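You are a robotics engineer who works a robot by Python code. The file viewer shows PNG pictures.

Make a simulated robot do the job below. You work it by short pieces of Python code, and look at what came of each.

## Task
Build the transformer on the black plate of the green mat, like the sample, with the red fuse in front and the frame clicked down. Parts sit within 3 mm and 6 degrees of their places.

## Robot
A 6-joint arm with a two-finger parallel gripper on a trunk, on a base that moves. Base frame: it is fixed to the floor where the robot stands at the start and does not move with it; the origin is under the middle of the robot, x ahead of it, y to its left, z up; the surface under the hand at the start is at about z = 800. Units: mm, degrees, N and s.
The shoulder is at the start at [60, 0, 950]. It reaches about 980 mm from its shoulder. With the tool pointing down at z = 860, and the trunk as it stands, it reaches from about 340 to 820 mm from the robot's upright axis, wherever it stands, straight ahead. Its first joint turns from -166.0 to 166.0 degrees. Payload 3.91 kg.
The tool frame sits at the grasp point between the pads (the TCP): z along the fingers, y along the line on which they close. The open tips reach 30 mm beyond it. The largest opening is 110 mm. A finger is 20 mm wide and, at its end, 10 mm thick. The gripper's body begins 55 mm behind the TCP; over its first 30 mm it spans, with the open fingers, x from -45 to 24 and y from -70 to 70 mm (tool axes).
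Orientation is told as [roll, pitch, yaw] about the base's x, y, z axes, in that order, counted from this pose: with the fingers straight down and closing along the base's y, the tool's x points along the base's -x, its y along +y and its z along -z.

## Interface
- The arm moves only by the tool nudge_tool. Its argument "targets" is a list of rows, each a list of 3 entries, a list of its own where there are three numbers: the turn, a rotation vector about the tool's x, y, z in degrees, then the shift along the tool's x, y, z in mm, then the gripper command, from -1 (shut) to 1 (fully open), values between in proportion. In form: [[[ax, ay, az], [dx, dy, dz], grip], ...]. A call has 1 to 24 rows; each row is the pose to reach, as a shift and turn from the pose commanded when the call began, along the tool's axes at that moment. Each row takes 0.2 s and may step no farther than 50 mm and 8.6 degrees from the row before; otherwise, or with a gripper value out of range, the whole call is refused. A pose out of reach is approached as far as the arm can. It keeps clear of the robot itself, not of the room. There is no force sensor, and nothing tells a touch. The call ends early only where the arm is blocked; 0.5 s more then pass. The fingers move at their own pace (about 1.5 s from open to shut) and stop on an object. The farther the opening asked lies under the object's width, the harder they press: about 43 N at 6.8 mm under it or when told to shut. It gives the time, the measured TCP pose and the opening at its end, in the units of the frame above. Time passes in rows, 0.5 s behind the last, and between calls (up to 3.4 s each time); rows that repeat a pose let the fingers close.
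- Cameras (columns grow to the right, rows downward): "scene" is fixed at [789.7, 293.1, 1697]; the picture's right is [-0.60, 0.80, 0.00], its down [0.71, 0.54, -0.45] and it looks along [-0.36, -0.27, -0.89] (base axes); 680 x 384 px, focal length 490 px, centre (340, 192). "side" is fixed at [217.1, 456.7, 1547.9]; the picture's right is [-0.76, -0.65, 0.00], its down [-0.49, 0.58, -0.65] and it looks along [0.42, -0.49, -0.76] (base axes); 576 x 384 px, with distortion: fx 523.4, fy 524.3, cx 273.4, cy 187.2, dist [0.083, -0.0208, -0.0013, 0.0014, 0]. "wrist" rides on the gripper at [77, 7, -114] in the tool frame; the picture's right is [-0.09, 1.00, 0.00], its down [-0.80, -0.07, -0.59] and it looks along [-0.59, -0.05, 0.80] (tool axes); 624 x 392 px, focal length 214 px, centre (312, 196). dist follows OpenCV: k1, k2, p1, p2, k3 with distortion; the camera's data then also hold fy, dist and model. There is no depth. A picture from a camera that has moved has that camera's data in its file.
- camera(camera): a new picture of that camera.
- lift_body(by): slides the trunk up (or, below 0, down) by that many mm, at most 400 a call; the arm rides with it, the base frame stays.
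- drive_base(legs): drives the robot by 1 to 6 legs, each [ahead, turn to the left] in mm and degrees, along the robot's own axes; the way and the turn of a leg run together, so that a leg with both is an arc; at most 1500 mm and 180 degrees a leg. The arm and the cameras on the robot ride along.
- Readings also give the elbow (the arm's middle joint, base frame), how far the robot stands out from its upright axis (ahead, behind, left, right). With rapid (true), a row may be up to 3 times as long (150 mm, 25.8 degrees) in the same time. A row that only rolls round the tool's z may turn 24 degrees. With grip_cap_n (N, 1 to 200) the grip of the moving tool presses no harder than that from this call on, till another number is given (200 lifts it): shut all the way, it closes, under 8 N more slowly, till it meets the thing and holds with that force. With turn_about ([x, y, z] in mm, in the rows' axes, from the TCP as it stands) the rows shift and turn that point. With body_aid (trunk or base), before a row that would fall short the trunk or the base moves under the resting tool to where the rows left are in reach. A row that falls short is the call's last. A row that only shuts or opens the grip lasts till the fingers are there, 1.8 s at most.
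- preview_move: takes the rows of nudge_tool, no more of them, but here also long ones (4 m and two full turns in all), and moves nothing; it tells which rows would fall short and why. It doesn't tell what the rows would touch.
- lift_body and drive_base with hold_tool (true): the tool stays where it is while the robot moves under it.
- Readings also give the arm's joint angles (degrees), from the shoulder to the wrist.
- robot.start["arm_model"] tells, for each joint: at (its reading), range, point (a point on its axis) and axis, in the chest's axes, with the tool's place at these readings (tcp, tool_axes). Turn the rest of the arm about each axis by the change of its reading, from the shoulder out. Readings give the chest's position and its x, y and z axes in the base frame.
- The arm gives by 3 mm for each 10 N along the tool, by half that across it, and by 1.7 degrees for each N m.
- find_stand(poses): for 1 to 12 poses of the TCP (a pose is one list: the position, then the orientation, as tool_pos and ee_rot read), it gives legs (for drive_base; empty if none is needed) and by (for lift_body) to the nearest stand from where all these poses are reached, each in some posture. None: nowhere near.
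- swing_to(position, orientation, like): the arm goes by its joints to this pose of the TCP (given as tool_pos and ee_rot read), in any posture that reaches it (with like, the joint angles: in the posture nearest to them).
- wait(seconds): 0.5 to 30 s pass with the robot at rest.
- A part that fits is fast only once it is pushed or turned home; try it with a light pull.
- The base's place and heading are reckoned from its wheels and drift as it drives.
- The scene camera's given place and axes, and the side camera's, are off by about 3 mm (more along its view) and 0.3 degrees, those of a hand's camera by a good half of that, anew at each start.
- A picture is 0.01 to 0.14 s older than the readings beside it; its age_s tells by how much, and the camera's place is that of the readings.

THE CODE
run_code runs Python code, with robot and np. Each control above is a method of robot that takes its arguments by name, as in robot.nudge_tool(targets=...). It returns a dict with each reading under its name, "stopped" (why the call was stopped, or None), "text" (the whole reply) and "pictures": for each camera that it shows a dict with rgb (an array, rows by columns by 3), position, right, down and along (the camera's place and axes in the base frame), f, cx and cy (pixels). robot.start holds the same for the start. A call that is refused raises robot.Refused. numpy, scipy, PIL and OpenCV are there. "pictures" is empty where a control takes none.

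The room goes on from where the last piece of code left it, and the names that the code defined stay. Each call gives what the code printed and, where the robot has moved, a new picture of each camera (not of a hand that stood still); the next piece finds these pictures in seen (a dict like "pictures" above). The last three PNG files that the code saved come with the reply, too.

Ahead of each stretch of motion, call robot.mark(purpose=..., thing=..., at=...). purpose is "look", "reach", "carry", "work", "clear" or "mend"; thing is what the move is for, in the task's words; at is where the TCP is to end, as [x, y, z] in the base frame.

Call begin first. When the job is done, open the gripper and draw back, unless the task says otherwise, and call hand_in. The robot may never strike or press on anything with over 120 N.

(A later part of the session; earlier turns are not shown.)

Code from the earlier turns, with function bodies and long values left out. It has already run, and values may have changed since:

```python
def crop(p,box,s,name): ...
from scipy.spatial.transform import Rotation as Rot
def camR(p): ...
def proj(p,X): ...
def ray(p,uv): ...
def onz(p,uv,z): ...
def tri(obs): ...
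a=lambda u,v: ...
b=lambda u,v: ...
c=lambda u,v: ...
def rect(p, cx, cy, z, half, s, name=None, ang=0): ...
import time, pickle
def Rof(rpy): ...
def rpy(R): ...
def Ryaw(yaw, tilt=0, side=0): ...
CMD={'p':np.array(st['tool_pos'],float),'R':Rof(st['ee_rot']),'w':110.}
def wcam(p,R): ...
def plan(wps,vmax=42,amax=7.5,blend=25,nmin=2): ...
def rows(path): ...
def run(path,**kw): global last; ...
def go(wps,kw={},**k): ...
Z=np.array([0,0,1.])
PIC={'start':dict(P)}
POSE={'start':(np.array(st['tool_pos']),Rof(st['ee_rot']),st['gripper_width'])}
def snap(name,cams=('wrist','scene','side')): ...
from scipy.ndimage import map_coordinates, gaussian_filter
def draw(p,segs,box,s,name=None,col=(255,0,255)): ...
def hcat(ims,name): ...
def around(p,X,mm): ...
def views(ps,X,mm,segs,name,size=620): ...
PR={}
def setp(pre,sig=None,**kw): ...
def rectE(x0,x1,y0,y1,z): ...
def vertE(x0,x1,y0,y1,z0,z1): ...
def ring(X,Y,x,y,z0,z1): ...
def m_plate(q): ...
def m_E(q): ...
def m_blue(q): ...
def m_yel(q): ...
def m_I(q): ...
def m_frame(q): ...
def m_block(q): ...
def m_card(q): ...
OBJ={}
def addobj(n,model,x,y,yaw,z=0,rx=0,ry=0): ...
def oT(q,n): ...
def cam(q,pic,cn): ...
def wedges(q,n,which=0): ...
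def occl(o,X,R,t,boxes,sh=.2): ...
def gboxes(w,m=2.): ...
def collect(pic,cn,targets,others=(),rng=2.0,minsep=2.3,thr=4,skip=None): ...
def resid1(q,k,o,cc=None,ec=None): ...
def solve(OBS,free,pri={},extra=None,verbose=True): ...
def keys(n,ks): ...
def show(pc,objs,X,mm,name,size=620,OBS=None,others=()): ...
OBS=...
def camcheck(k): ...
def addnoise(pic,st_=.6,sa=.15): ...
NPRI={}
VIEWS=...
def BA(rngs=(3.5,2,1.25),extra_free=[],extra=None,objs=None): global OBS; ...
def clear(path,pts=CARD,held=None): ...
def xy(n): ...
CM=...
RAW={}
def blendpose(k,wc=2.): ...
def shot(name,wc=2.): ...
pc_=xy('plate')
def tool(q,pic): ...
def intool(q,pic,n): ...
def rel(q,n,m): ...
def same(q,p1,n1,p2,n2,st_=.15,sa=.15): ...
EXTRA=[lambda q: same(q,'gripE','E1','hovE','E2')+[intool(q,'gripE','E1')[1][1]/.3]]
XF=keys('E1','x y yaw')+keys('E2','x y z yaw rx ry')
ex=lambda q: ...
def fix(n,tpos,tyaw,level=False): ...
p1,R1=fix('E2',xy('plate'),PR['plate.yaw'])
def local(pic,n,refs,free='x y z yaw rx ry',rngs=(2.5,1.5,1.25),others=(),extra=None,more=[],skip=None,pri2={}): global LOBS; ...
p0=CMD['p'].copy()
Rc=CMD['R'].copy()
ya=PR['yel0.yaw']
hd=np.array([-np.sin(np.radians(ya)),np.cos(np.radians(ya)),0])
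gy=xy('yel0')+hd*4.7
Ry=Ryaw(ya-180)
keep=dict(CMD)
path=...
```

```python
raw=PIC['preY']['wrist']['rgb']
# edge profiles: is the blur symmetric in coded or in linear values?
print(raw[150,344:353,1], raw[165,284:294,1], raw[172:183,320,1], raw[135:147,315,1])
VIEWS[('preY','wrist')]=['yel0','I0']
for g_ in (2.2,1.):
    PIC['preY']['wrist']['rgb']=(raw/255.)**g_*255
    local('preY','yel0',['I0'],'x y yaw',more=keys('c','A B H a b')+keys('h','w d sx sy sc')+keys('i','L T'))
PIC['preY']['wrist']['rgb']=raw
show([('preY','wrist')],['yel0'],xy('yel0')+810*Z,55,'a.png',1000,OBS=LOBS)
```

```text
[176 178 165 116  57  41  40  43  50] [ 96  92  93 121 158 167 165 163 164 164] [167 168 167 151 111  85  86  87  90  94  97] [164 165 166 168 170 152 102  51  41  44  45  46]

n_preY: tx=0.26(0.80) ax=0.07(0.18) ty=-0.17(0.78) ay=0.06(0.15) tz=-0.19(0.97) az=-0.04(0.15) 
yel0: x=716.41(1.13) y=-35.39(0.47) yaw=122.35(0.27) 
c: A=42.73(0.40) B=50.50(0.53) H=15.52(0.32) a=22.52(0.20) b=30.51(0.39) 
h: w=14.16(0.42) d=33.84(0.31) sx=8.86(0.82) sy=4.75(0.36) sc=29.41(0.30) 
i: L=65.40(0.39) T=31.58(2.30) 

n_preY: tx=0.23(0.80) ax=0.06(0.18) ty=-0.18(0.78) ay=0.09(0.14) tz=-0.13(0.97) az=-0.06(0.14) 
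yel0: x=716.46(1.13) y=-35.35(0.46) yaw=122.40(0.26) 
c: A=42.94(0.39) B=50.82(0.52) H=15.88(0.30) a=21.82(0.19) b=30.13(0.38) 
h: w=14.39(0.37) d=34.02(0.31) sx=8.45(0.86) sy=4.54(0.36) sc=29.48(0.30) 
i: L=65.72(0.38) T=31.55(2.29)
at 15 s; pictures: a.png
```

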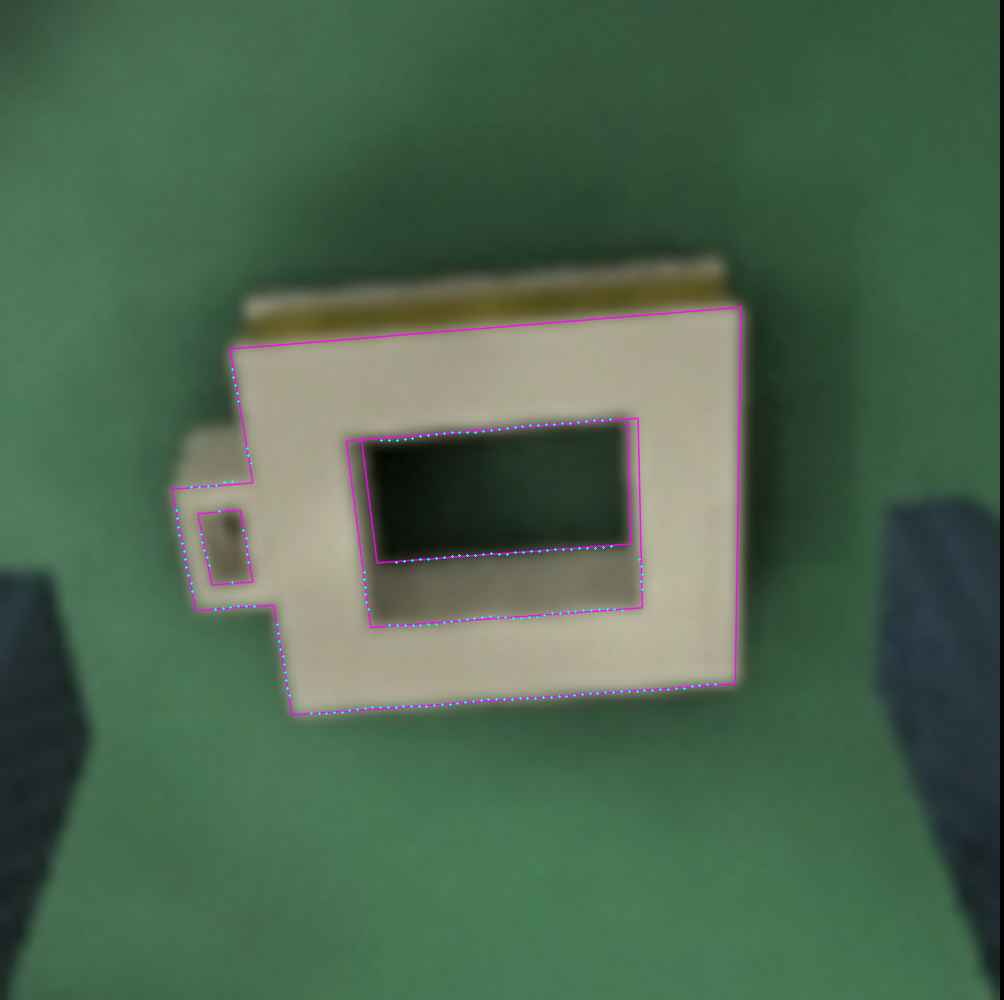

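```python
def collect(pic,cn,targets,others=(),rng=2.0,minsep=2.3,thr=4,skip=None):
    p=cam(PR,pic,cn); o=p['position']; img=(p['rgb']/255.)**2.2; H_,W_=img.shape[:2]
    S=[]
    for n in list(targets)+list(others):
        for wh in (0,1):
            for i,(A,B) in enumerate(wedges(PR,n,wh)):
                if min((A-o)@p['along'],(B-o)@p['along'])<20: continue
                qa,qb=proj(p,[A,B]); l=np.linalg.norm(qb-qa)
                if l<1: continue
                m=max(2,int(l)); ts=(np.arange(m)+.5)/m
                d=(qb-qa)/l
                for t_ in ts: S.append((n,wh,i,t_,A+(B-A)*t_,d,min(t_,1-t_)*l))
    X=np.array([s_[4] for s_ in S]); hid=np.zeros(len(X),bool)
    for n in list(targets)+list(others): hid|=occl(o,X,*oT(PR,n),OBJ[n](PR)[2])
    tp,tR,tw=POSE[pic]; hid|=occl(o,X,tR,tp,gboxes(tw),0)
    uv=proj(p,X); hid|=(uv[:,0]<4)|(uv[:,1]<4)|(uv[:,0]>W_-4)|(uv[:,1]>H_-4)
    idx=np.where(~hid)[0]; key=np.array([hash(S[i][:3]) for i in idx]); out=[]
    ss=np.arange(-rng-1,rng+1.01,.25)
    for k,i in enumerate(idx):
        n,wh,e,t_,_,d,de=S[i]
        if wh or n not in targets or de<1.5: continue
        if skip and skip(n,e): continue
        if ((np.linalg.norm(uv[idx]-uv[i],axis=1)<minsep)&(key!=key[k])).any(): continue
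        nn=np.array([-d[1],d[0]]); pts_=uv[i]+ss[:,None,None]*nn+np.array([-.7,0,.7])[None,:,None]*d-.5
        pr=np.stack([map_coordinates(img[...,c_],[pts_[...,1],pts_[...,0]],order=1).mean(1) for c_ in range(3)],1)
        g=np.linalg.norm(pr[4:]-pr[:-4],axis=1); sg=ss[2:-2]; g=gaussian_filter(g,1.,mode='nearest')
        pc=pr**(1/2.2)*255; gc=np.linalg.norm(pc[4:]-pc[:-4],axis=1)
        j=np.argmax(gc*np.exp(-.5*(sg/(1.5*rng))**2))
        while 0<j<len(g)-1 and max(g[j-1],g[j+1])>g[j]: j+=1 if g[j+1]>g[j-1] else -1
        if j<2 or j>len(g)-3 or gc[j]<thr: continue
        off=sg[j]+.25*.5*(g[j-1]-g[j+1])/(g[j-1]-2*g[j]+g[j+1]-1e-12)
        out.append((n,e,t_,uv[i]+off*nn,nn,gc[j]))
    res={}
    for n in targets:
        oo=[x for x in out if x[0]==n]
        if oo: res[(pic,cn,n)]=dict(e=np.array([x[1] for x in oo]),t=np.array([x[2] for x in oo]),uv=np.array([x[3] for x in oo]),n=np.array([x[4] for x in oo]),g=np.array([x[5] for x in oo]))
    return res
PR['e.b']=11; PR['pl.d']=3.7
VIEWS[('inE','wrist')]=['plate','E3','block','blue0']
addobj('E',m_E,PR['E3.x'],PR['E3.y'],PR['E3.yaw'],z=PR['E3.z'])
VIEWS[('preY','side')]=['plate','E','blue0','block']; VIEWS[('preY','scene')]=['plate','E','blue0','block']
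XF+=keys('E3','x y z yaw rx ry')+keys('E','x y z yaw')+keys('h','w d sx sy sc')
EXTRA.append(lambda q: same(q,'gripE','E1','inE','E3',.2,.2)+[(q['E.'+k]-q['E3.'+k])/.3 for k in ('x','y','z','yaw')])
t0=time.time(); BA((1.5,1.25),XF,ex); print(time.time()-t0)
print(rel(PR,'E','plate'),rel(PR,'E3','plate'), intool(PR,'preY','yel0')[1], tool(PR,'preY')[1]-CM['preY'][0])
```

```text
cam_scene: tx=-0.30(1.74) ax=0.20(0.10) ty=1.58(1.68) ay=-0.02(0.10) tz=0.98(1.50) az=0.11(0.07) 
cam_side: tx=0.25(1.32) ax=0.04(0.08) ty=-0.46(1.34) ay=0.14(0.08) tz=3.79(1.35) az=0.07(0.07) 
cam_wrist: tx=-0.18(0.26) ax=0.12(0.06) ty=0.34(0.63) ay=-0.09(0.06) tz=-1.48(0.77) az=-0.13(0.07) 
n_start: tx=-0.15(0.40) ax=0.01(0.06) ty=0.10(0.40) ay=0.01(0.06) tz=0.12(0.36) az=-0.10(0.06) 
n_look: tx=0.07(0.33) ax=-0.00(0.06) ty=-0.04(0.32) ay=0.04(0.06) tz=-0.12(0.32) az=0.06(0.05) 
n_preE: tx=-0.01(0.25) ax=0.08(0.06) ty=-0.03(0.25) ay=0.06(0.05) tz=0.26(0.21) az=-0.03(0.04) 
n_hovE: tx=0.29(0.26) ax=-0.01(0.06) ty=-0.24(0.25) ay=-0.00(0.06) tz=0.72(0.22) az=-0.01(0.05) 
n_gripE: tx=0.21(0.24) ax=0.04(0.06) ty=-0.18(0.24) ay=-0.02(0.05) tz=-0.13(0.24) az=0.02(0.05) 
n_inE: tx=-0.17(0.26) ax=-0.02(0.07) ty=0.17(0.24) ay=-0.04(0.06) tz=-0.62(0.21) az=0.03(0.05) 
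n_preY: tx=0.15(0.31) ax=-0.03(0.07) ty=0.25(0.30) ay=0.02(0.07) tz=-0.19(0.30) az=-0.00(0.07) 
mat: z=801.21(0.91) 
plate: x=384.77(0.30) y=-35.38(0.28) yaw=69.58(0.08) 
E0: x=509.81(0.27) y=-11.74(0.25) yaw=-36.51(0.16) 
blue0: x=498.39(0.32) y=70.26(0.29) yaw=68.62(0.36) 
yel0: x=716.70(0.37) y=-36.10(0.36) yaw=122.29(0.24) 
I0: x=630.03(0.36) y=-14.03(0.34) yaw=71.17(0.15) 
frame0: x=673.57(0.39) y=-165.54(0.36) yaw=7.90(0.11) 
block: x=367.56(0.36) y=98.75(0.35) yaw=69.63(0.18) 
pl: L=119.74(0.19) W=83.69(0.12) H=11.79(0.20) l=67.62(0.54) w=30.99(0.08) 
e: L=65.70(0.15) T=30.00(0.10) H=43.68(0.16) o=10.83(0.06) c=21.89(0.07) 
c: A=42.92(0.21) B=51.04(0.27) H=15.61(0.17) a=22.68(0.12) b=30.57(0.22) 
i: L=65.50(0.19) T=30.88(0.43) H=10.89(0.35) 
f: L=71.04(0.19) T=34.45(0.10) H=52.66(0.15) fx=51.01(0.19) fy=9.89(0.09) lw=7.42(0.16) 
k: L=31.72(0.08) W=23.76(0.07) H=11.80(0.21) 
E1: x=508.88(0.27) y=-10.81(0.28) yaw=-36.77(0.13) 
E2: x=384.57(0.33) y=-34.59(0.28) z=18.36(0.25) yaw=-110.52(0.13) rx=0.03(0.14) ry=0.03(0.13) 
E3: x=384.63(0.33) y=-35.31(0.29) z=7.92(0.24) yaw=-110.49(0.15) rx=0.05(0.17) ry=-0.02(0.15) 
E: x=384.56(0.33) y=-35.46(0.32) z=8.03(0.30) yaw=-110.51(0.26) 
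h: w=14.23(0.40) d=34.15(0.22) sx=8.92(0.81) sy=4.77(0.36) sc=29.69(0.23) 
21.682177782058716
(array([-0.1,  0.2,  8. ]), array([  0. ,   0. , 179.9])) (array([0. , 0.2, 7.9]), array([  0.1,  -0. , 179.9])) [ 0.6  3.4 64.5] [ 0.9 -0.1 -0.3]
at 15 s; pictures: none, as the robot has not moved
```

```python
ya=PR['yel0.yaw']; hd=np.array([-np.sin(np.radians(ya)),np.cos(np.radians(ya)),0])
gy=xy('yel0')+hd*4.35-np.array([.8,-.1,0]); Ry=Ryaw(ya-180-.1)
robot.mark(purpose='reach',thing='yellow coil',at=(gy+835*Z).tolist())
path=plan([(gy+835*Z,Ry,72)],vmax=18)+[(gy+835*Z,Ry,50)]
r=run(path)
s=shot('gripY')
addobj('Y1',m_yel,*xy('yel0')[:2],PR['yel0.yaw'])
local('gripY','Y1',['I0'],'x y yaw')
print(intool(PR,'gripY','Y1'))
show([('gripY','wrist')],['Y1'],xy('yel0')+810*Z,55,'a.png',1000,OBS=LOBS)
U=np.array([np.cos(np.radians(PR['plate.yaw']-90)),np.sin(np.radians(PR['plate.yaw']-90)),0]); V=np.cross(Z,U)
ty=xy('E')-U*4.35; Rt_=Ryaw(PR['E.yaw'])
path=plan([(gy+[-3,2,880],Ryaw(-60),None),([640,15,905],Ryaw(-72),None),([470,50,925],Ryaw(-98),None),(ty+[0,5,918],Rt_,None),(ty+893*Z,Rt_,None)],blend=45)
for (p,R,w_),c_ in zip(path,clear([(p,R,60) for p,R,_ in path])): print(p,rpy(R),c_)
print(robot.preview_move(targets=rows(path))['text'])
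```

```text
cmd [712.2 -38.3 835. ] [  0.    0.  -57.8] | is [711.2, -38.5, 833.9] [-0.1, -0.1, -57.6] w 59.1 t 17.0
gripY read-cmd [-1.  -0.2 -1.1] cam-cmd [-1.5 -0.1 -0.3] [-0.14, 0.03, 0.21] [-0.21, -0.04, 0.16]

n_gripY: tx=-0.98(0.29) ax=0.05(0.14) ty=-0.59(0.44) ay=-0.02(0.10) tz=-0.23(0.18) az=0.06(0.11) 
Y1: x=715.12(0.14) y=-37.14(0.19) yaw=122.03(0.21) 
(array([[ 1.,  0., -0.],
       [ 0., -1., -0.],
       [-0.,  0., -1.]]), array([-1.6,  4.6, 32.8]))
[711.  -37.5 853.9] [  0.    0.  -58.7] 65.0
[693.9 -25.  883.1] [  0.    0.  -62.6] 68.0
[661.9  -2.  896.7] [  0.    0.  -68.2] 60.0
[625.3  15.8 905.7] [  0.    0.  -74.2] 69.0
[585.3  26.3 911.4] [  0.    0.  -80.4] 73.0
[544.6  34.6 916.2] [  0.    0.  -86.6] 75.0
[503.9  42.5 920.9] [  0.    0.  -92.8] 87.0
[462.9  37.1 923.2] [  0.    0.  -98.9] 81.0
[428.7  13.6 921.8] [   0.     0.  -103.8] 59.0
[397.6 -14.1 918.3] [   0.     0.  -108.1] 36.0
[380.6 -31.1 906.6] [   0.     0.  -110.5] 39.0
[380.5 -33.9 893. ] [   0.     0.  -110.5] 29.0
every row is in reach
at 17 s; pictures: scene, wrist, side, a.png
```

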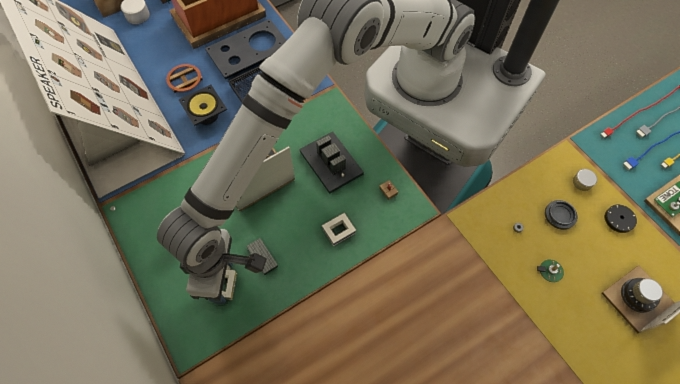

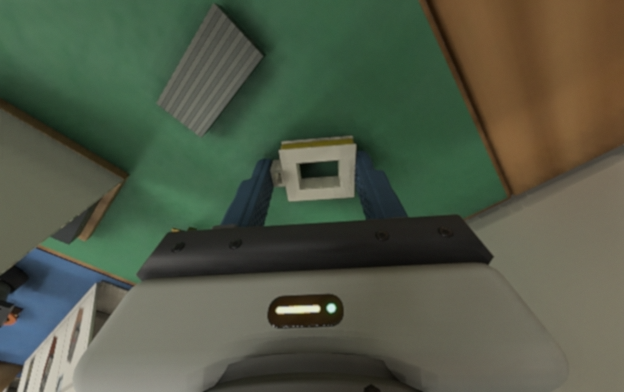

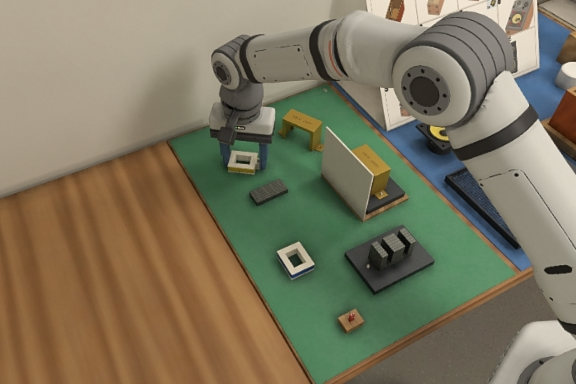

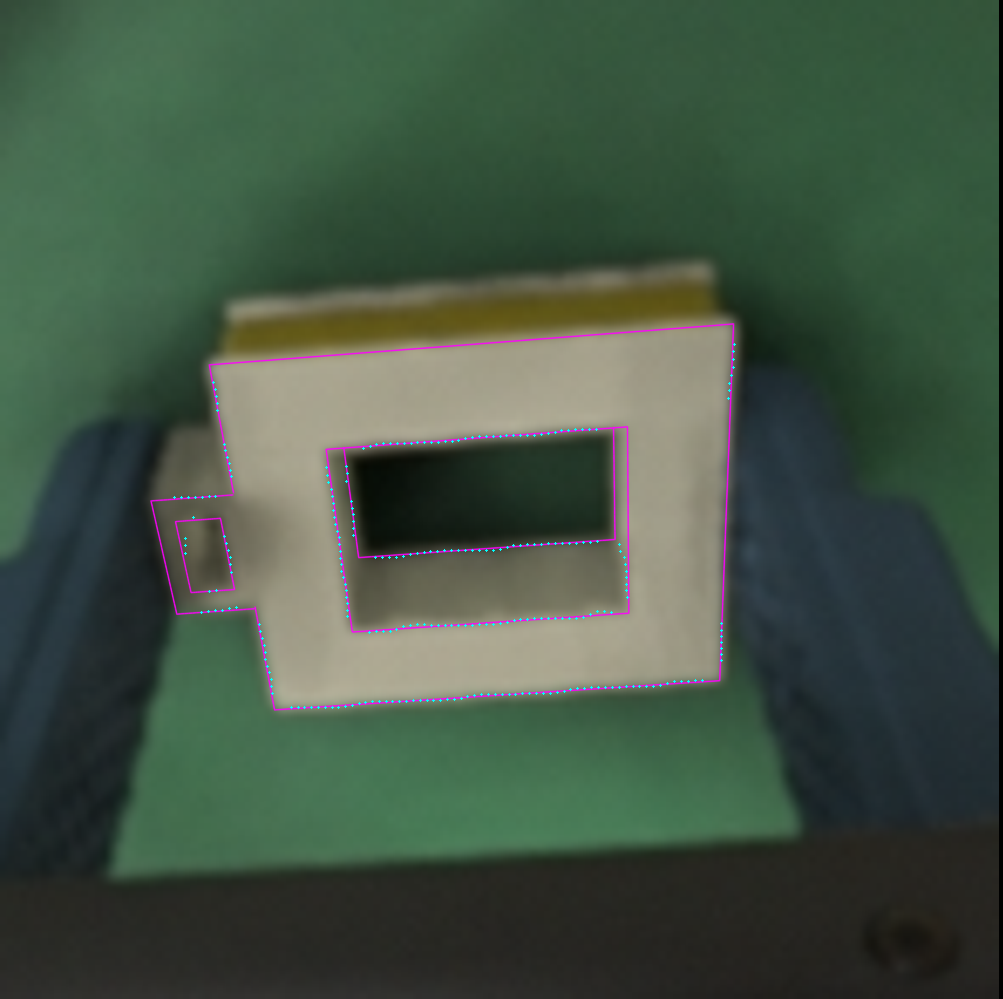

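```python
ty=xy('E')-U*4.6+V*1.6
robot.mark(purpose='carry',thing='yellow coil',at=(ty+853*Z).tolist())
path=plan([(gy+[-3,2,880],Ryaw(-60),None),([640,15,905],Ryaw(-72),None),([470,50,925],Ryaw(-98),None),(ty+[0,5,918],Rt_,None),(ty+891*Z,Rt_,None)],blend=45)
r=run(path)
s=shot('hovY')
def carry(n0,pic0,n1,pic1):
    Ri,ti=intool(PR,pic0,n0); R,t=tool(PR,pic1); Ro=R@Ri; to=t+R@ti; a_=Rot.from_matrix(Ro).as_euler('xyz',degrees=True)
    addobj(n1,OBJ[n0],to[0],to[1],a_[2],z=to[2]-PR['mat.z'],rx=a_[0],ry=a_[1])
carry('Y1','gripY','Y2','hovY')
show([('hovY','wrist')],['Y2','E','plate'],xy('E')+850*Z,60,'a.png',1000)
```

```text
cmd [380.8 -32.4 891. ] [   0.     0.  -110.5] | is [379.8, -33.1, 893.7] [-0.2, 0.0, -110.7] w 59.1 t 19.9
hovY read-cmd [-1.  -0.7  2.7] cam-cmd [-1.7 -1.4  2. ] [0.07, 0.19, -0.19] [0.01, 0.19, -0.17]
at 20 s; pictures: scene, wrist, side, a.png
```

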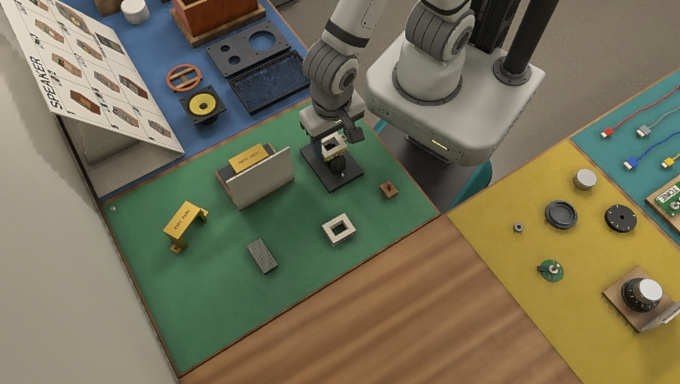

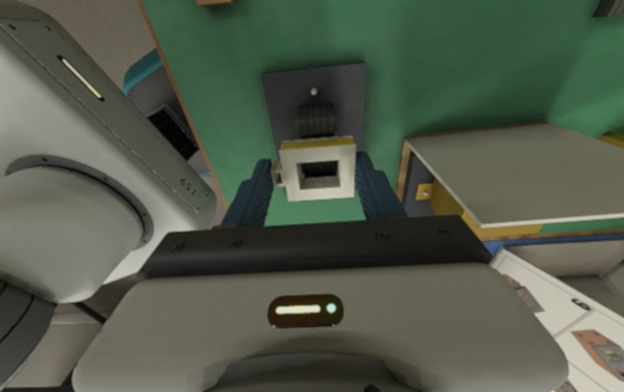

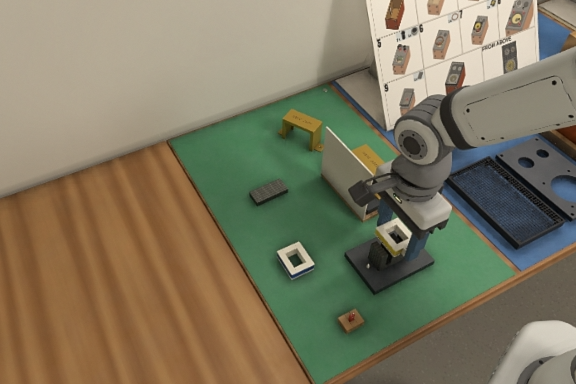

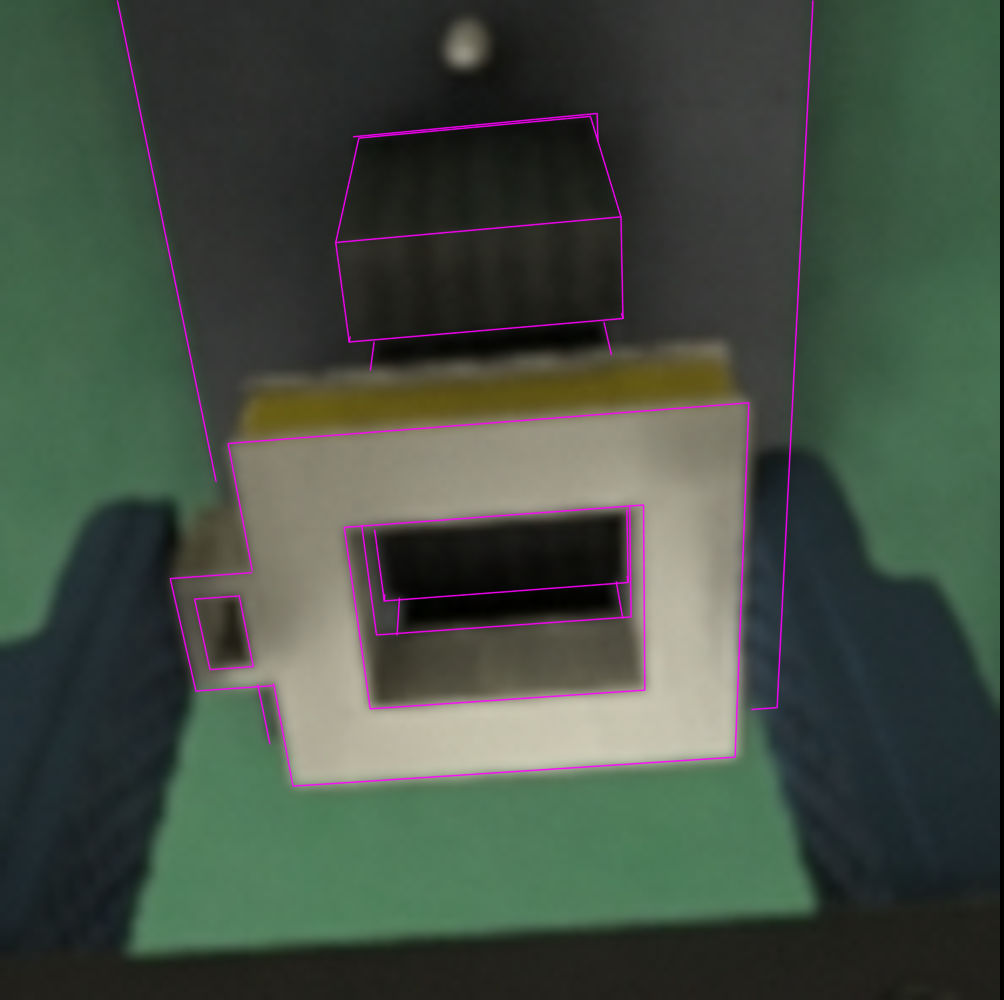

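```python
w1=seen['wrist']; print(w1['position'],RAW['hovY'][0]['position'], np.abs(w1['rgb'].astype(float)-RAW['hovY'][0]['rgb']).mean())
print(last['text'])
for k in ('look','preE','gripE','hovE','inE','preY','gripY','hovY'):
    old={a_:PR.get(f'n_{k}.{a_}') for a_ in 'tx ty tz ax ay az'.split()}
    blendpose(k,.6); addnoise(k,.45,.07)
VIEWS[('gripY','wrist')]=['Y1','I0']; VIEWS[('hovY','wrist')]=['Y2','E','plate']
XF+=keys('Y1','x y yaw')+keys('Y2','x y z yaw rx ry')
EXTRA.append(lambda q: same(q,'gripY','Y1','hovY','Y2'))
EXTRA.append(lambda q: [(q[k]-v)/.08 for k,v in {'e.L':66,'e.T':30,'e.H':44,'e.c':22,'e.o':11,'pl.L':120,'pl.W':84,'pl.H':12}.items()])
t0=time.time(); BA((2,1.25),XF,ex); print(time.time()-t0)
print(rel(PR,'Y2','E'),rel(PR,'Y2','plate'),rel(PR,'E','plate'), intool(PR,'hovY','Y2')[1])
for k in CM: print(k,tool(PR,k)[1]-CM[k][0])
show([('hovY','wrist')],['Y2','E','plate'],xy('E')+850*Z,60,'a.png',1000,OBS=OBS)
```

```text
[ 413.3   36.2 1007.3] [ 413.3   36.2 1007.3] 1.1908741060526775
clock: 19.9
tool_pos: [379.8, -33.1, 893.7]
ee_rot: [-0.2, 0.0, -110.7]
gripper_width: 59.1
joint angles: [5.9, 1.4, 0.0, 136.9, 0.0, 41.8, 104.8]
elbow: [107.3, -3.4, 1350.9]
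joints allow a turn about the tool's z of: [60.0, -270.0]
trunk travel left (down, up): [-375.0, 235.0]
robot x, y, heading: [-1.8, -1.4, -0.1]
stands out: [441.0, 260.0, 263.0, 263.0]
chest position: [0.4, -0.2, 949.8]
chest axes: [[1.0, 0.0, 0.0001], [0.0, 1.0, 0.0], [-0.0001, 0.0, 1.0]]
look read-cmd [ 0.6  0.7 -0.6] cam-cmd [ 0.2  0.9 -0.5] [0.07, 0.17, -0.02] [0.11, 0.19, -0.12]
preE read-cmd [-0.7  1.  -0.7] cam-cmd [-1.4 -0.7 -1.9] [-0.08, 0.06, -0.05] [-0.19, 0.13, 0.12]
gripE read-cmd [ 0.6  0.6 -1. ] cam-cmd [ 0.5  1.1 -0.8] [0.02, -0.14, -0.17] [0.04, -0.13, -0.15]
hovE read-cmd [ 0.5 -0.5  0.5] cam-cmd [ 0.2 -0.2  1.7] [-0.09, 0.03, 0.14] [-0.04, -0.09, 0.02]
inE read-cmd [1.7 1.1 1.6] cam-cmd [-0.   0.1  1.3] [-0.13, -0.06, -0.03] [-0.23, -0.15, -0.1]
preY read-cmd [1.7 0.6 0.1] cam-cmd [ 1.1 -1.  -1.4] [-0.19, 0.11, 0.16] [-0.28, -0.01, 0.21]
gripY read-cmd [-1.  -0.2 -1.1] cam-cmd [-1.5 -0.1 -0.3] [-0.14, 0.03, 0.21] [-0.21, -0.04, 0.16]
hovY read-cmd [-1.  -0.7  2.7] cam-cmd [-1.7 -1.4  2. ] [0.07, 0.19, -0.19] [0.01, 0.19, -0.17]

cam_scene: tx=-0.29(1.70) ax=0.22(0.09) ty=1.72(1.65) ay=-0.00(0.10) tz=-1.27(1.16) az=0.12(0.07) 
cam_side: tx=-0.20(1.23) ax=0.03(0.07) ty=-0.82(1.30) ay=0.16(0.08) tz=1.61(0.94) az=0.07(0.06) 
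cam_wrist: tx=-0.41(0.24) ax=0.15(0.05) ty=0.27(0.62) ay=-0.06(0.06) tz=-2.15(0.73) az=-0.10(0.06) 
n_start: tx=-0.26(0.40) ax=-0.01(0.06) ty=0.27(0.40) ay=-0.00(0.06) tz=-0.08(0.34) az=-0.08(0.06) 
n_look: tx=0.10(0.33) ax=-0.01(0.06) ty=0.08(0.33) ay=0.03(0.05) tz=-0.45(0.33) az=0.03(0.04) 
n_preE: tx=-0.02(0.26) ax=0.02(0.05) ty=0.33(0.26) ay=0.05(0.04) tz=0.37(0.22) az=-0.02(0.04) 
n_hovE: tx=0.37(0.27) ax=0.01(0.06) ty=-0.55(0.25) ay=-0.03(0.05) tz=1.01(0.22) az=-0.00(0.04) 
n_gripE: tx=0.33(0.26) ax=0.04(0.05) ty=-0.15(0.27) ay=-0.01(0.05) tz=-0.24(0.25) az=0.01(0.05) 
n_inE: tx=-0.43(0.27) ax=-0.01(0.06) ty=-0.22(0.25) ay=-0.05(0.05) tz=-0.38(0.22) az=0.02(0.04) 
n_preY: tx=0.37(0.30) ax=-0.03(0.06) ty=0.49(0.30) ay=0.03(0.06) tz=-0.22(0.29) az=-0.01(0.06) 
n_gripY: tx=-0.12(0.29) ax=0.01(0.06) ty=-0.24(0.30) ay=-0.01(0.06) tz=-0.01(0.28) az=0.01(0.06) 
n_hovY: tx=0.11(0.32) ax=0.00(0.07) ty=0.02(0.32) ay=0.02(0.06) tz=-0.12(0.34) az=0.01(0.07) 
mat: z=801.10(0.92) 
plate: x=384.36(0.22) y=-35.38(0.25) yaw=69.58(0.07) 
E0: x=509.70(0.23) y=-11.74(0.23) yaw=-36.53(0.16) 
blue0: x=498.27(0.27) y=70.49(0.24) yaw=68.62(0.35) 
yel0: x=717.08(0.30) y=-36.12(0.33) yaw=122.38(0.23) 
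I0: x=630.11(0.31) y=-13.96(0.31) yaw=71.24(0.11) 
frame0: x=673.79(0.33) y=-165.91(0.32) yaw=7.91(0.11) 
block: x=367.13(0.28) y=99.10(0.28) yaw=69.61(0.18) 
pl: L=120.01(0.07) W=83.93(0.06) H=12.00(0.07) l=67.67(0.39) w=31.08(0.07) 
e: L=66.00(0.06) T=30.03(0.06) H=43.96(0.07) o=10.94(0.04) c=21.97(0.05) 
c: A=42.98(0.15) B=51.05(0.15) H=15.81(0.11) a=22.83(0.08) b=30.71(0.13) 
i: L=65.72(0.16) T=30.84(0.42) H=11.15(0.31) 
f: L=71.14(0.18) T=34.55(0.09) H=52.80(0.14) fx=51.10(0.18) fy=9.91(0.09) lw=7.42(0.16) 
k: L=31.80(0.07) W=23.82(0.07) H=12.03(0.12) 
E1: x=508.82(0.23) y=-10.84(0.26) yaw=-36.80(0.13) 
E2: x=384.20(0.25) y=-34.62(0.26) z=18.36(0.23) yaw=-110.53(0.13) rx=0.02(0.13) ry=0.03(0.13) 
E3: x=384.22(0.26) y=-35.36(0.26) z=8.00(0.21) yaw=-110.51(0.14) rx=0.08(0.16) ry=-0.05(0.14) 
E: x=384.18(0.25) y=-35.49(0.28) z=8.08(0.28) yaw=-110.56(0.24) 
h: w=14.28(0.20) d=34.24(0.20) sx=9.18(0.39) sy=4.78(0.20) sc=29.73(0.12) 
Y1: x=715.56(0.31) y=-37.08(0.35) yaw=122.13(0.18) 
Y2: x=383.65(0.26) y=-36.01(0.31) z=58.61(0.41) yaw=69.14(0.18) rx=0.05(0.16) ry=-0.10(0.16) 
59.005786657333374
(array([ 0.7, -0.3, 50.5]), array([  0. ,  -0.1, 179.7])) (array([-0.8,  0.4, 58.6]), array([ 0. , -0.1, -0.4])) (array([-0.2,  0.1,  8.1]), array([  0. ,   0. , 179.9])) [-1.3  4.5 33. ]
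start [ 0.2 -0.4  0.6]
look [ 0.   0.4 -0.3]
preE [-0.6  0.5 -1.3]
gripE [-0.   0.6 -0.8]
hovE [ 0.5 -0.1 -0.5]
inE [0.1 0.1 1.1]
preY [ 1.6 -0.2 -0.1]
gripY [-1.2  0.  -0.9]
hovY [-0.9 -0.8  1.8]
at 20 s; pictures: a.png
```

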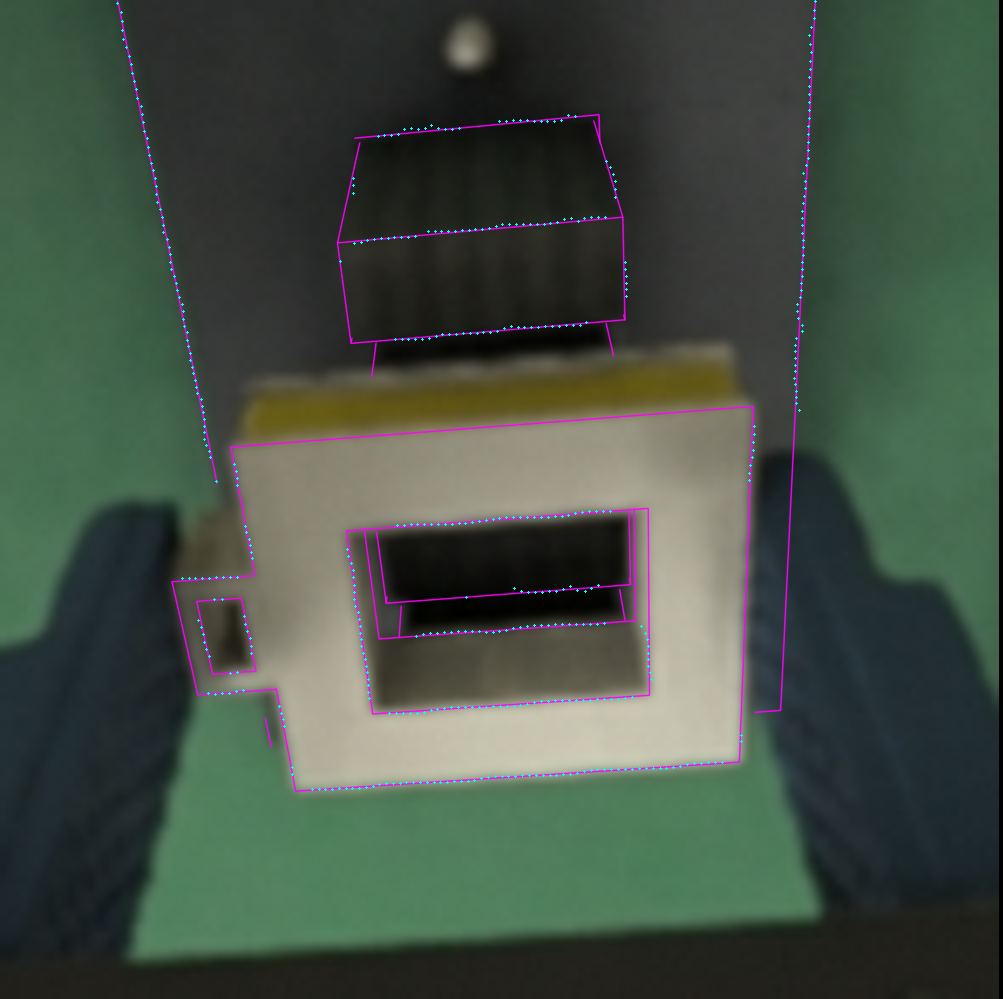

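```python
p1,R1=fix('Y2',xy('E'),PR['E.yaw']); p1=CMD['p']+(p1-CMD['p'])*.7; print(p1,rpy(R1))
robot.mark(purpose='carry',thing='yellow coil',at=(ty+853*Z).tolist())
r=run([(p1-2*Z,R1,50),(p1-4*Z,R1,50),(p1-6*Z,R1,50),(p1-8*Z,R1,50),(p1-10*Z,R1,50)])
s=shot('inY',.6)
carry('Y2','hovY','Y3','inY')
local('inY','Y3',['E','plate'],extra=lambda q:same(q,'hovY','Y2','inY','Y3',.3,.4))
print(rel(PR,'Y3','E'),intool(PR,'inY','Y3')[1],tool(PR,'inY')[1]-CMD['p'])
show([('inY','wrist')],['Y3','E','plate'],xy('E')+850*Z,60,'a.png',1000,OBS=LOBS)
```

```text
[381.2 -32.  891. ] [   0.     0.  -110.2]
cmd [381.2 -32.  881. ] [   0.     0.  -110.2] | is [381.1, -31.9, 881.4] [0.0, -0.1, -110.2] w 59.1 t 21.3
inY read-cmd [-0.1  0.1  0.4] cam-cmd [-0.6 -0.5  2.1] [-0.09, 0.03, 0.02] [-0.12, 0.15, -0.0]

n_inY: tx=-0.51(0.53) ax=0.05(0.14) ty=0.68(0.41) ay=-0.04(0.14) tz=-0.13(0.32) az=0.01(0.13) 
Y3: x=384.01(0.19) y=-35.04(0.19) z=48.18(0.36) yaw=69.56(0.22) rx=0.01(0.34) ry=-0.01(0.29) 
(array([-0.4, -0.3, 40.1]), array([   0. ,   -0. , -179.9])) [-1.3  4.6 33. ] [-0.9 -0.2  1.3]
at 21 s; pictures: scene, wrist, side, a.png
```

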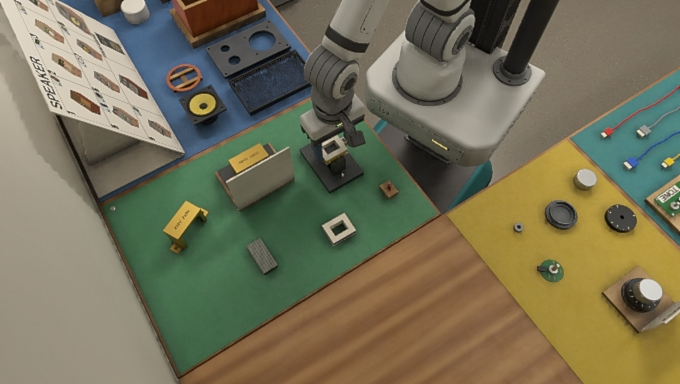

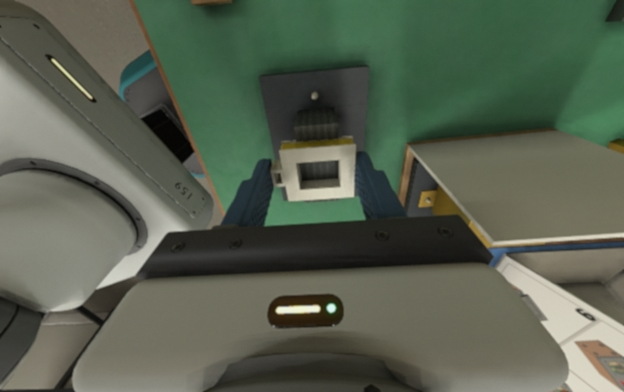

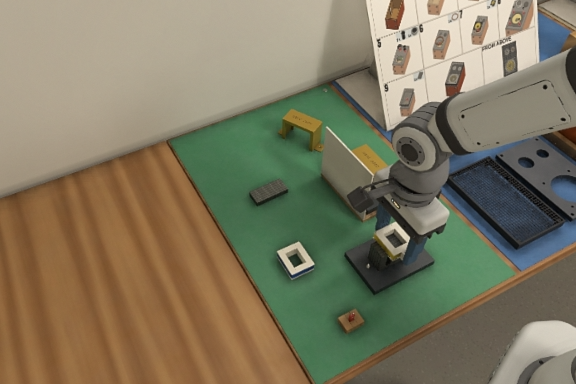

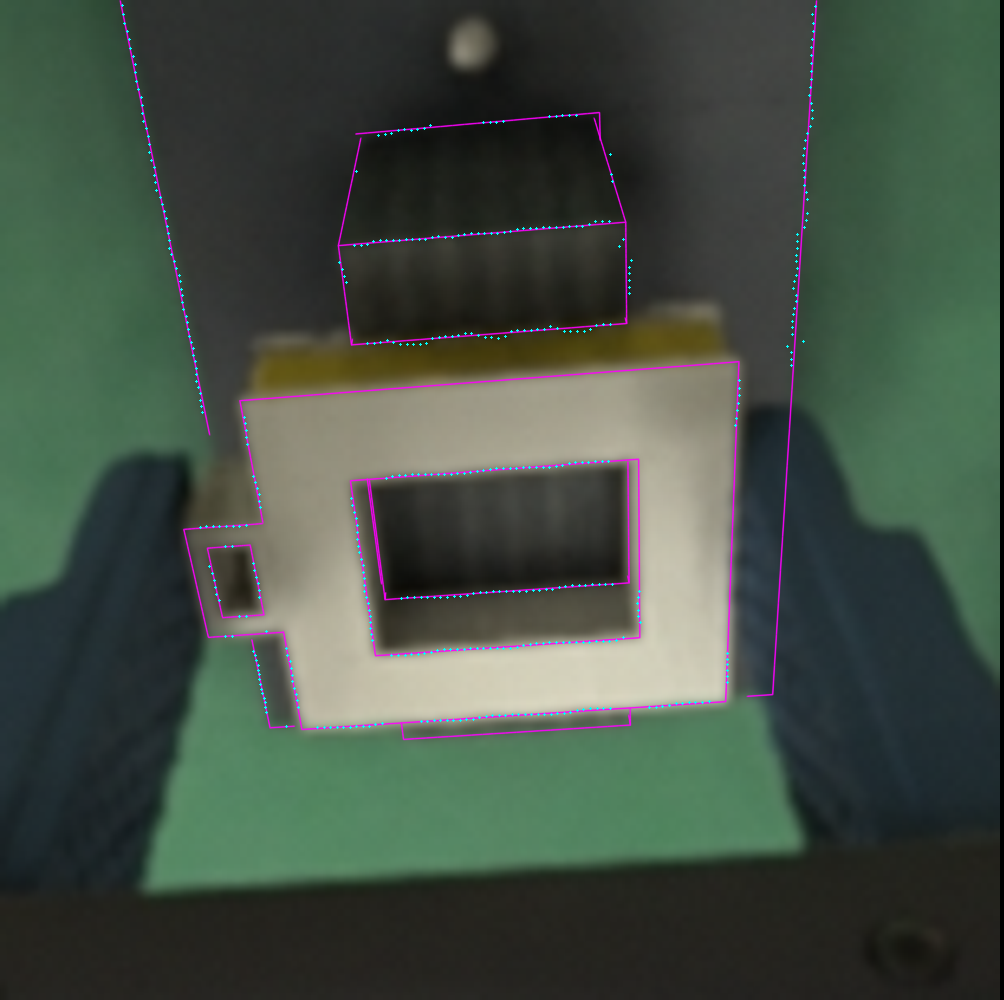

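```python
p1=CMD['p']-.3*V+.25*U; R1=CMD['R']
path=plan([(p1-30.2*Z,R1,50)],vmax=8); print(clear([(p,R,60) for p,R,_ in path]))
robot.mark(purpose='carry',thing='yellow coil',at=(p1-30.2*Z).tolist())
r=run(path)
s=shot('downY',.6)
carry('Y3','inY','Y4','downY')
local('downY','Y4',['E','plate'],extra=lambda q:same(q,'hovY','Y2','downY','Y4',.5,.5))
print(rel(PR,'Y4','E'),intool(PR,'downY','Y4')[1],tool(PR,'downY')[1]-CMD['p'])
show([('downY','wrist')],['Y4','E','plate'],xy('E')+830*Z,60,'a.png',1000,OBS=LOBS)
```

```text
[20. 19. 18. 17. 13. 10.]
cmd [381.3 -32.4 850.8] [   0.     0.  -110.2] | is [381.3, -31.4, 852.6] [0.0, -0.1, -110.2] w 59.1 t 22.6
downY read-cmd [0.  1.  1.8] cam-cmd [-0.5 -0.3  1.2] [-0.09, 0.03, 0.02] [-0.04, 0.18, -0.03]

n_downY: tx=-0.82(0.31) ax=0.35(0.11) ty=3.00(0.25) ay=0.14(0.11) tz=-2.54(0.24) az=-0.04(0.08) 
Y4: x=384.64(0.15) y=-34.54(0.20) z=21.19(0.36) yaw=69.65(0.23) rx=0.05(0.39) ry=-0.51(0.37) 
(array([-1.1,  0.1, 13.1]), array([   0. ,   -0.5, -179.8])) [-1.1  4.6 32.8] [-0.7  0.3  4.3]
at 23 s; pictures: scene, wrist, side, a.png
```

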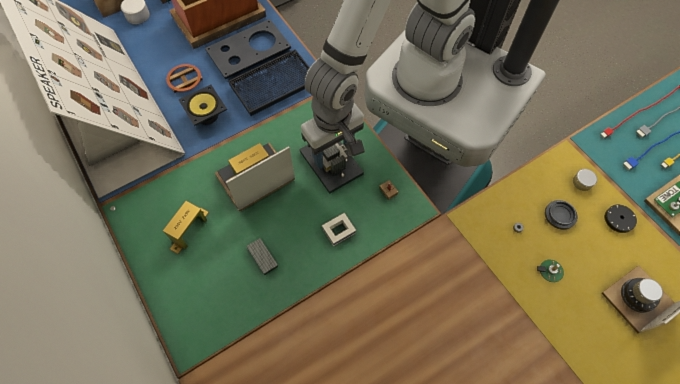

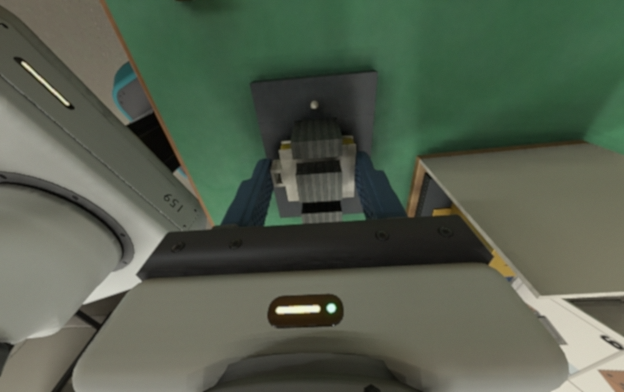

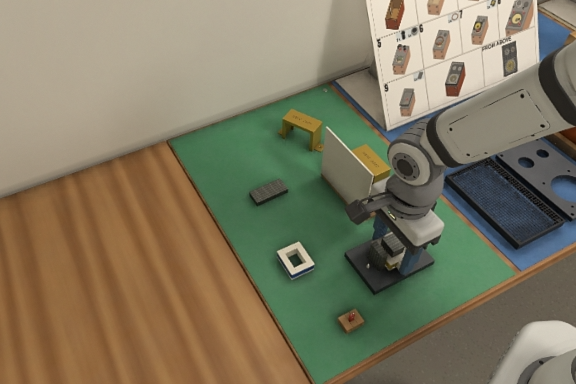

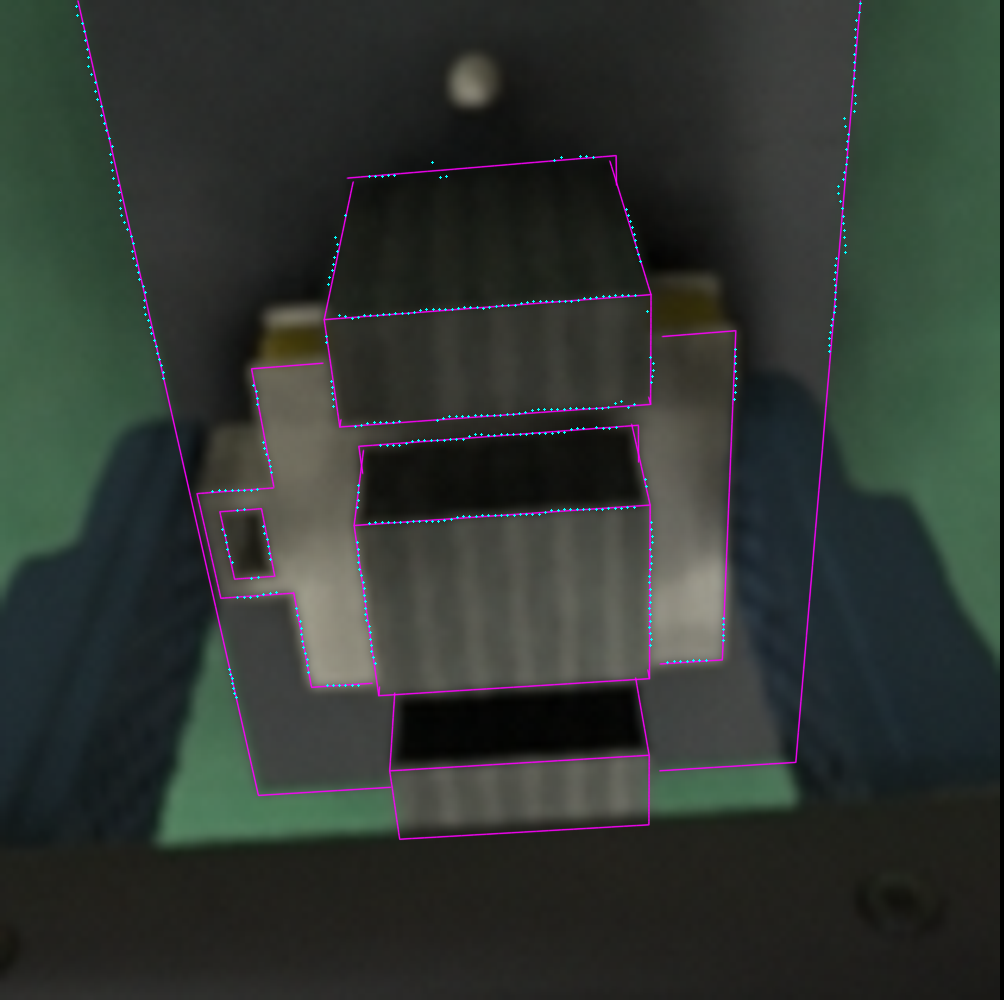

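```python
show([('downY','wrist')],['Y4','E','plate'],xy('E')+830*Z+10*V,75,'a.png',1000,OBS=LOBS)
for k,o in LOBS.items():
    r_=resid1(PR,k,o); print(k,[(int(e_),int((o['e']==e_).sum()),round(float(np.median(r_[o['e']==e_])),2)) for e_ in np.unique(o['e'])])
addnoise('downY',.45,.07); carry('Y3','inY','Y4','downY')
show([('downY','wrist')],['Y4','E','plate'],xy('E')+830*Z+10*V,75,'b.png',1000)
show([('downY','side'),('downY','scene')],['Y4','E','plate'],pc_+825*Z,70,'c.png',800)
```

```text
('downY', 'wrist', 'Y4') [(0, 13, -0.16), (2, 13, -0.06), (3, 11, -0.0), (4, 10, 0.06), (6, 37, 0.06), (13, 7, 0.07), (14, 8, -0.02), (16, 6, 0.11), (17, 2, -0.06), (18, 6, -0.05), (19, 2, -0.05)]
('downY', 'wrist', 'E') [(0, 7, -0.25), (1, 40, 0.18), (2, 6, -0.22), (3, 48, -0.12), (8, 20, 0.02), (10, 20, -0.12), (11, 43, 0.03), (12, 9, -0.4), (13, 9, 0.24), (24, 4, 0.11), (25, 2, 0.14)]
('downY', 'wrist', 'plate') [(0, 60, 0.09), (1, 123, 0.07), (2, 62, -0.21), (5, 13, 0.04)]
at 23 s; pictures: a.png, b.png, c.png
```

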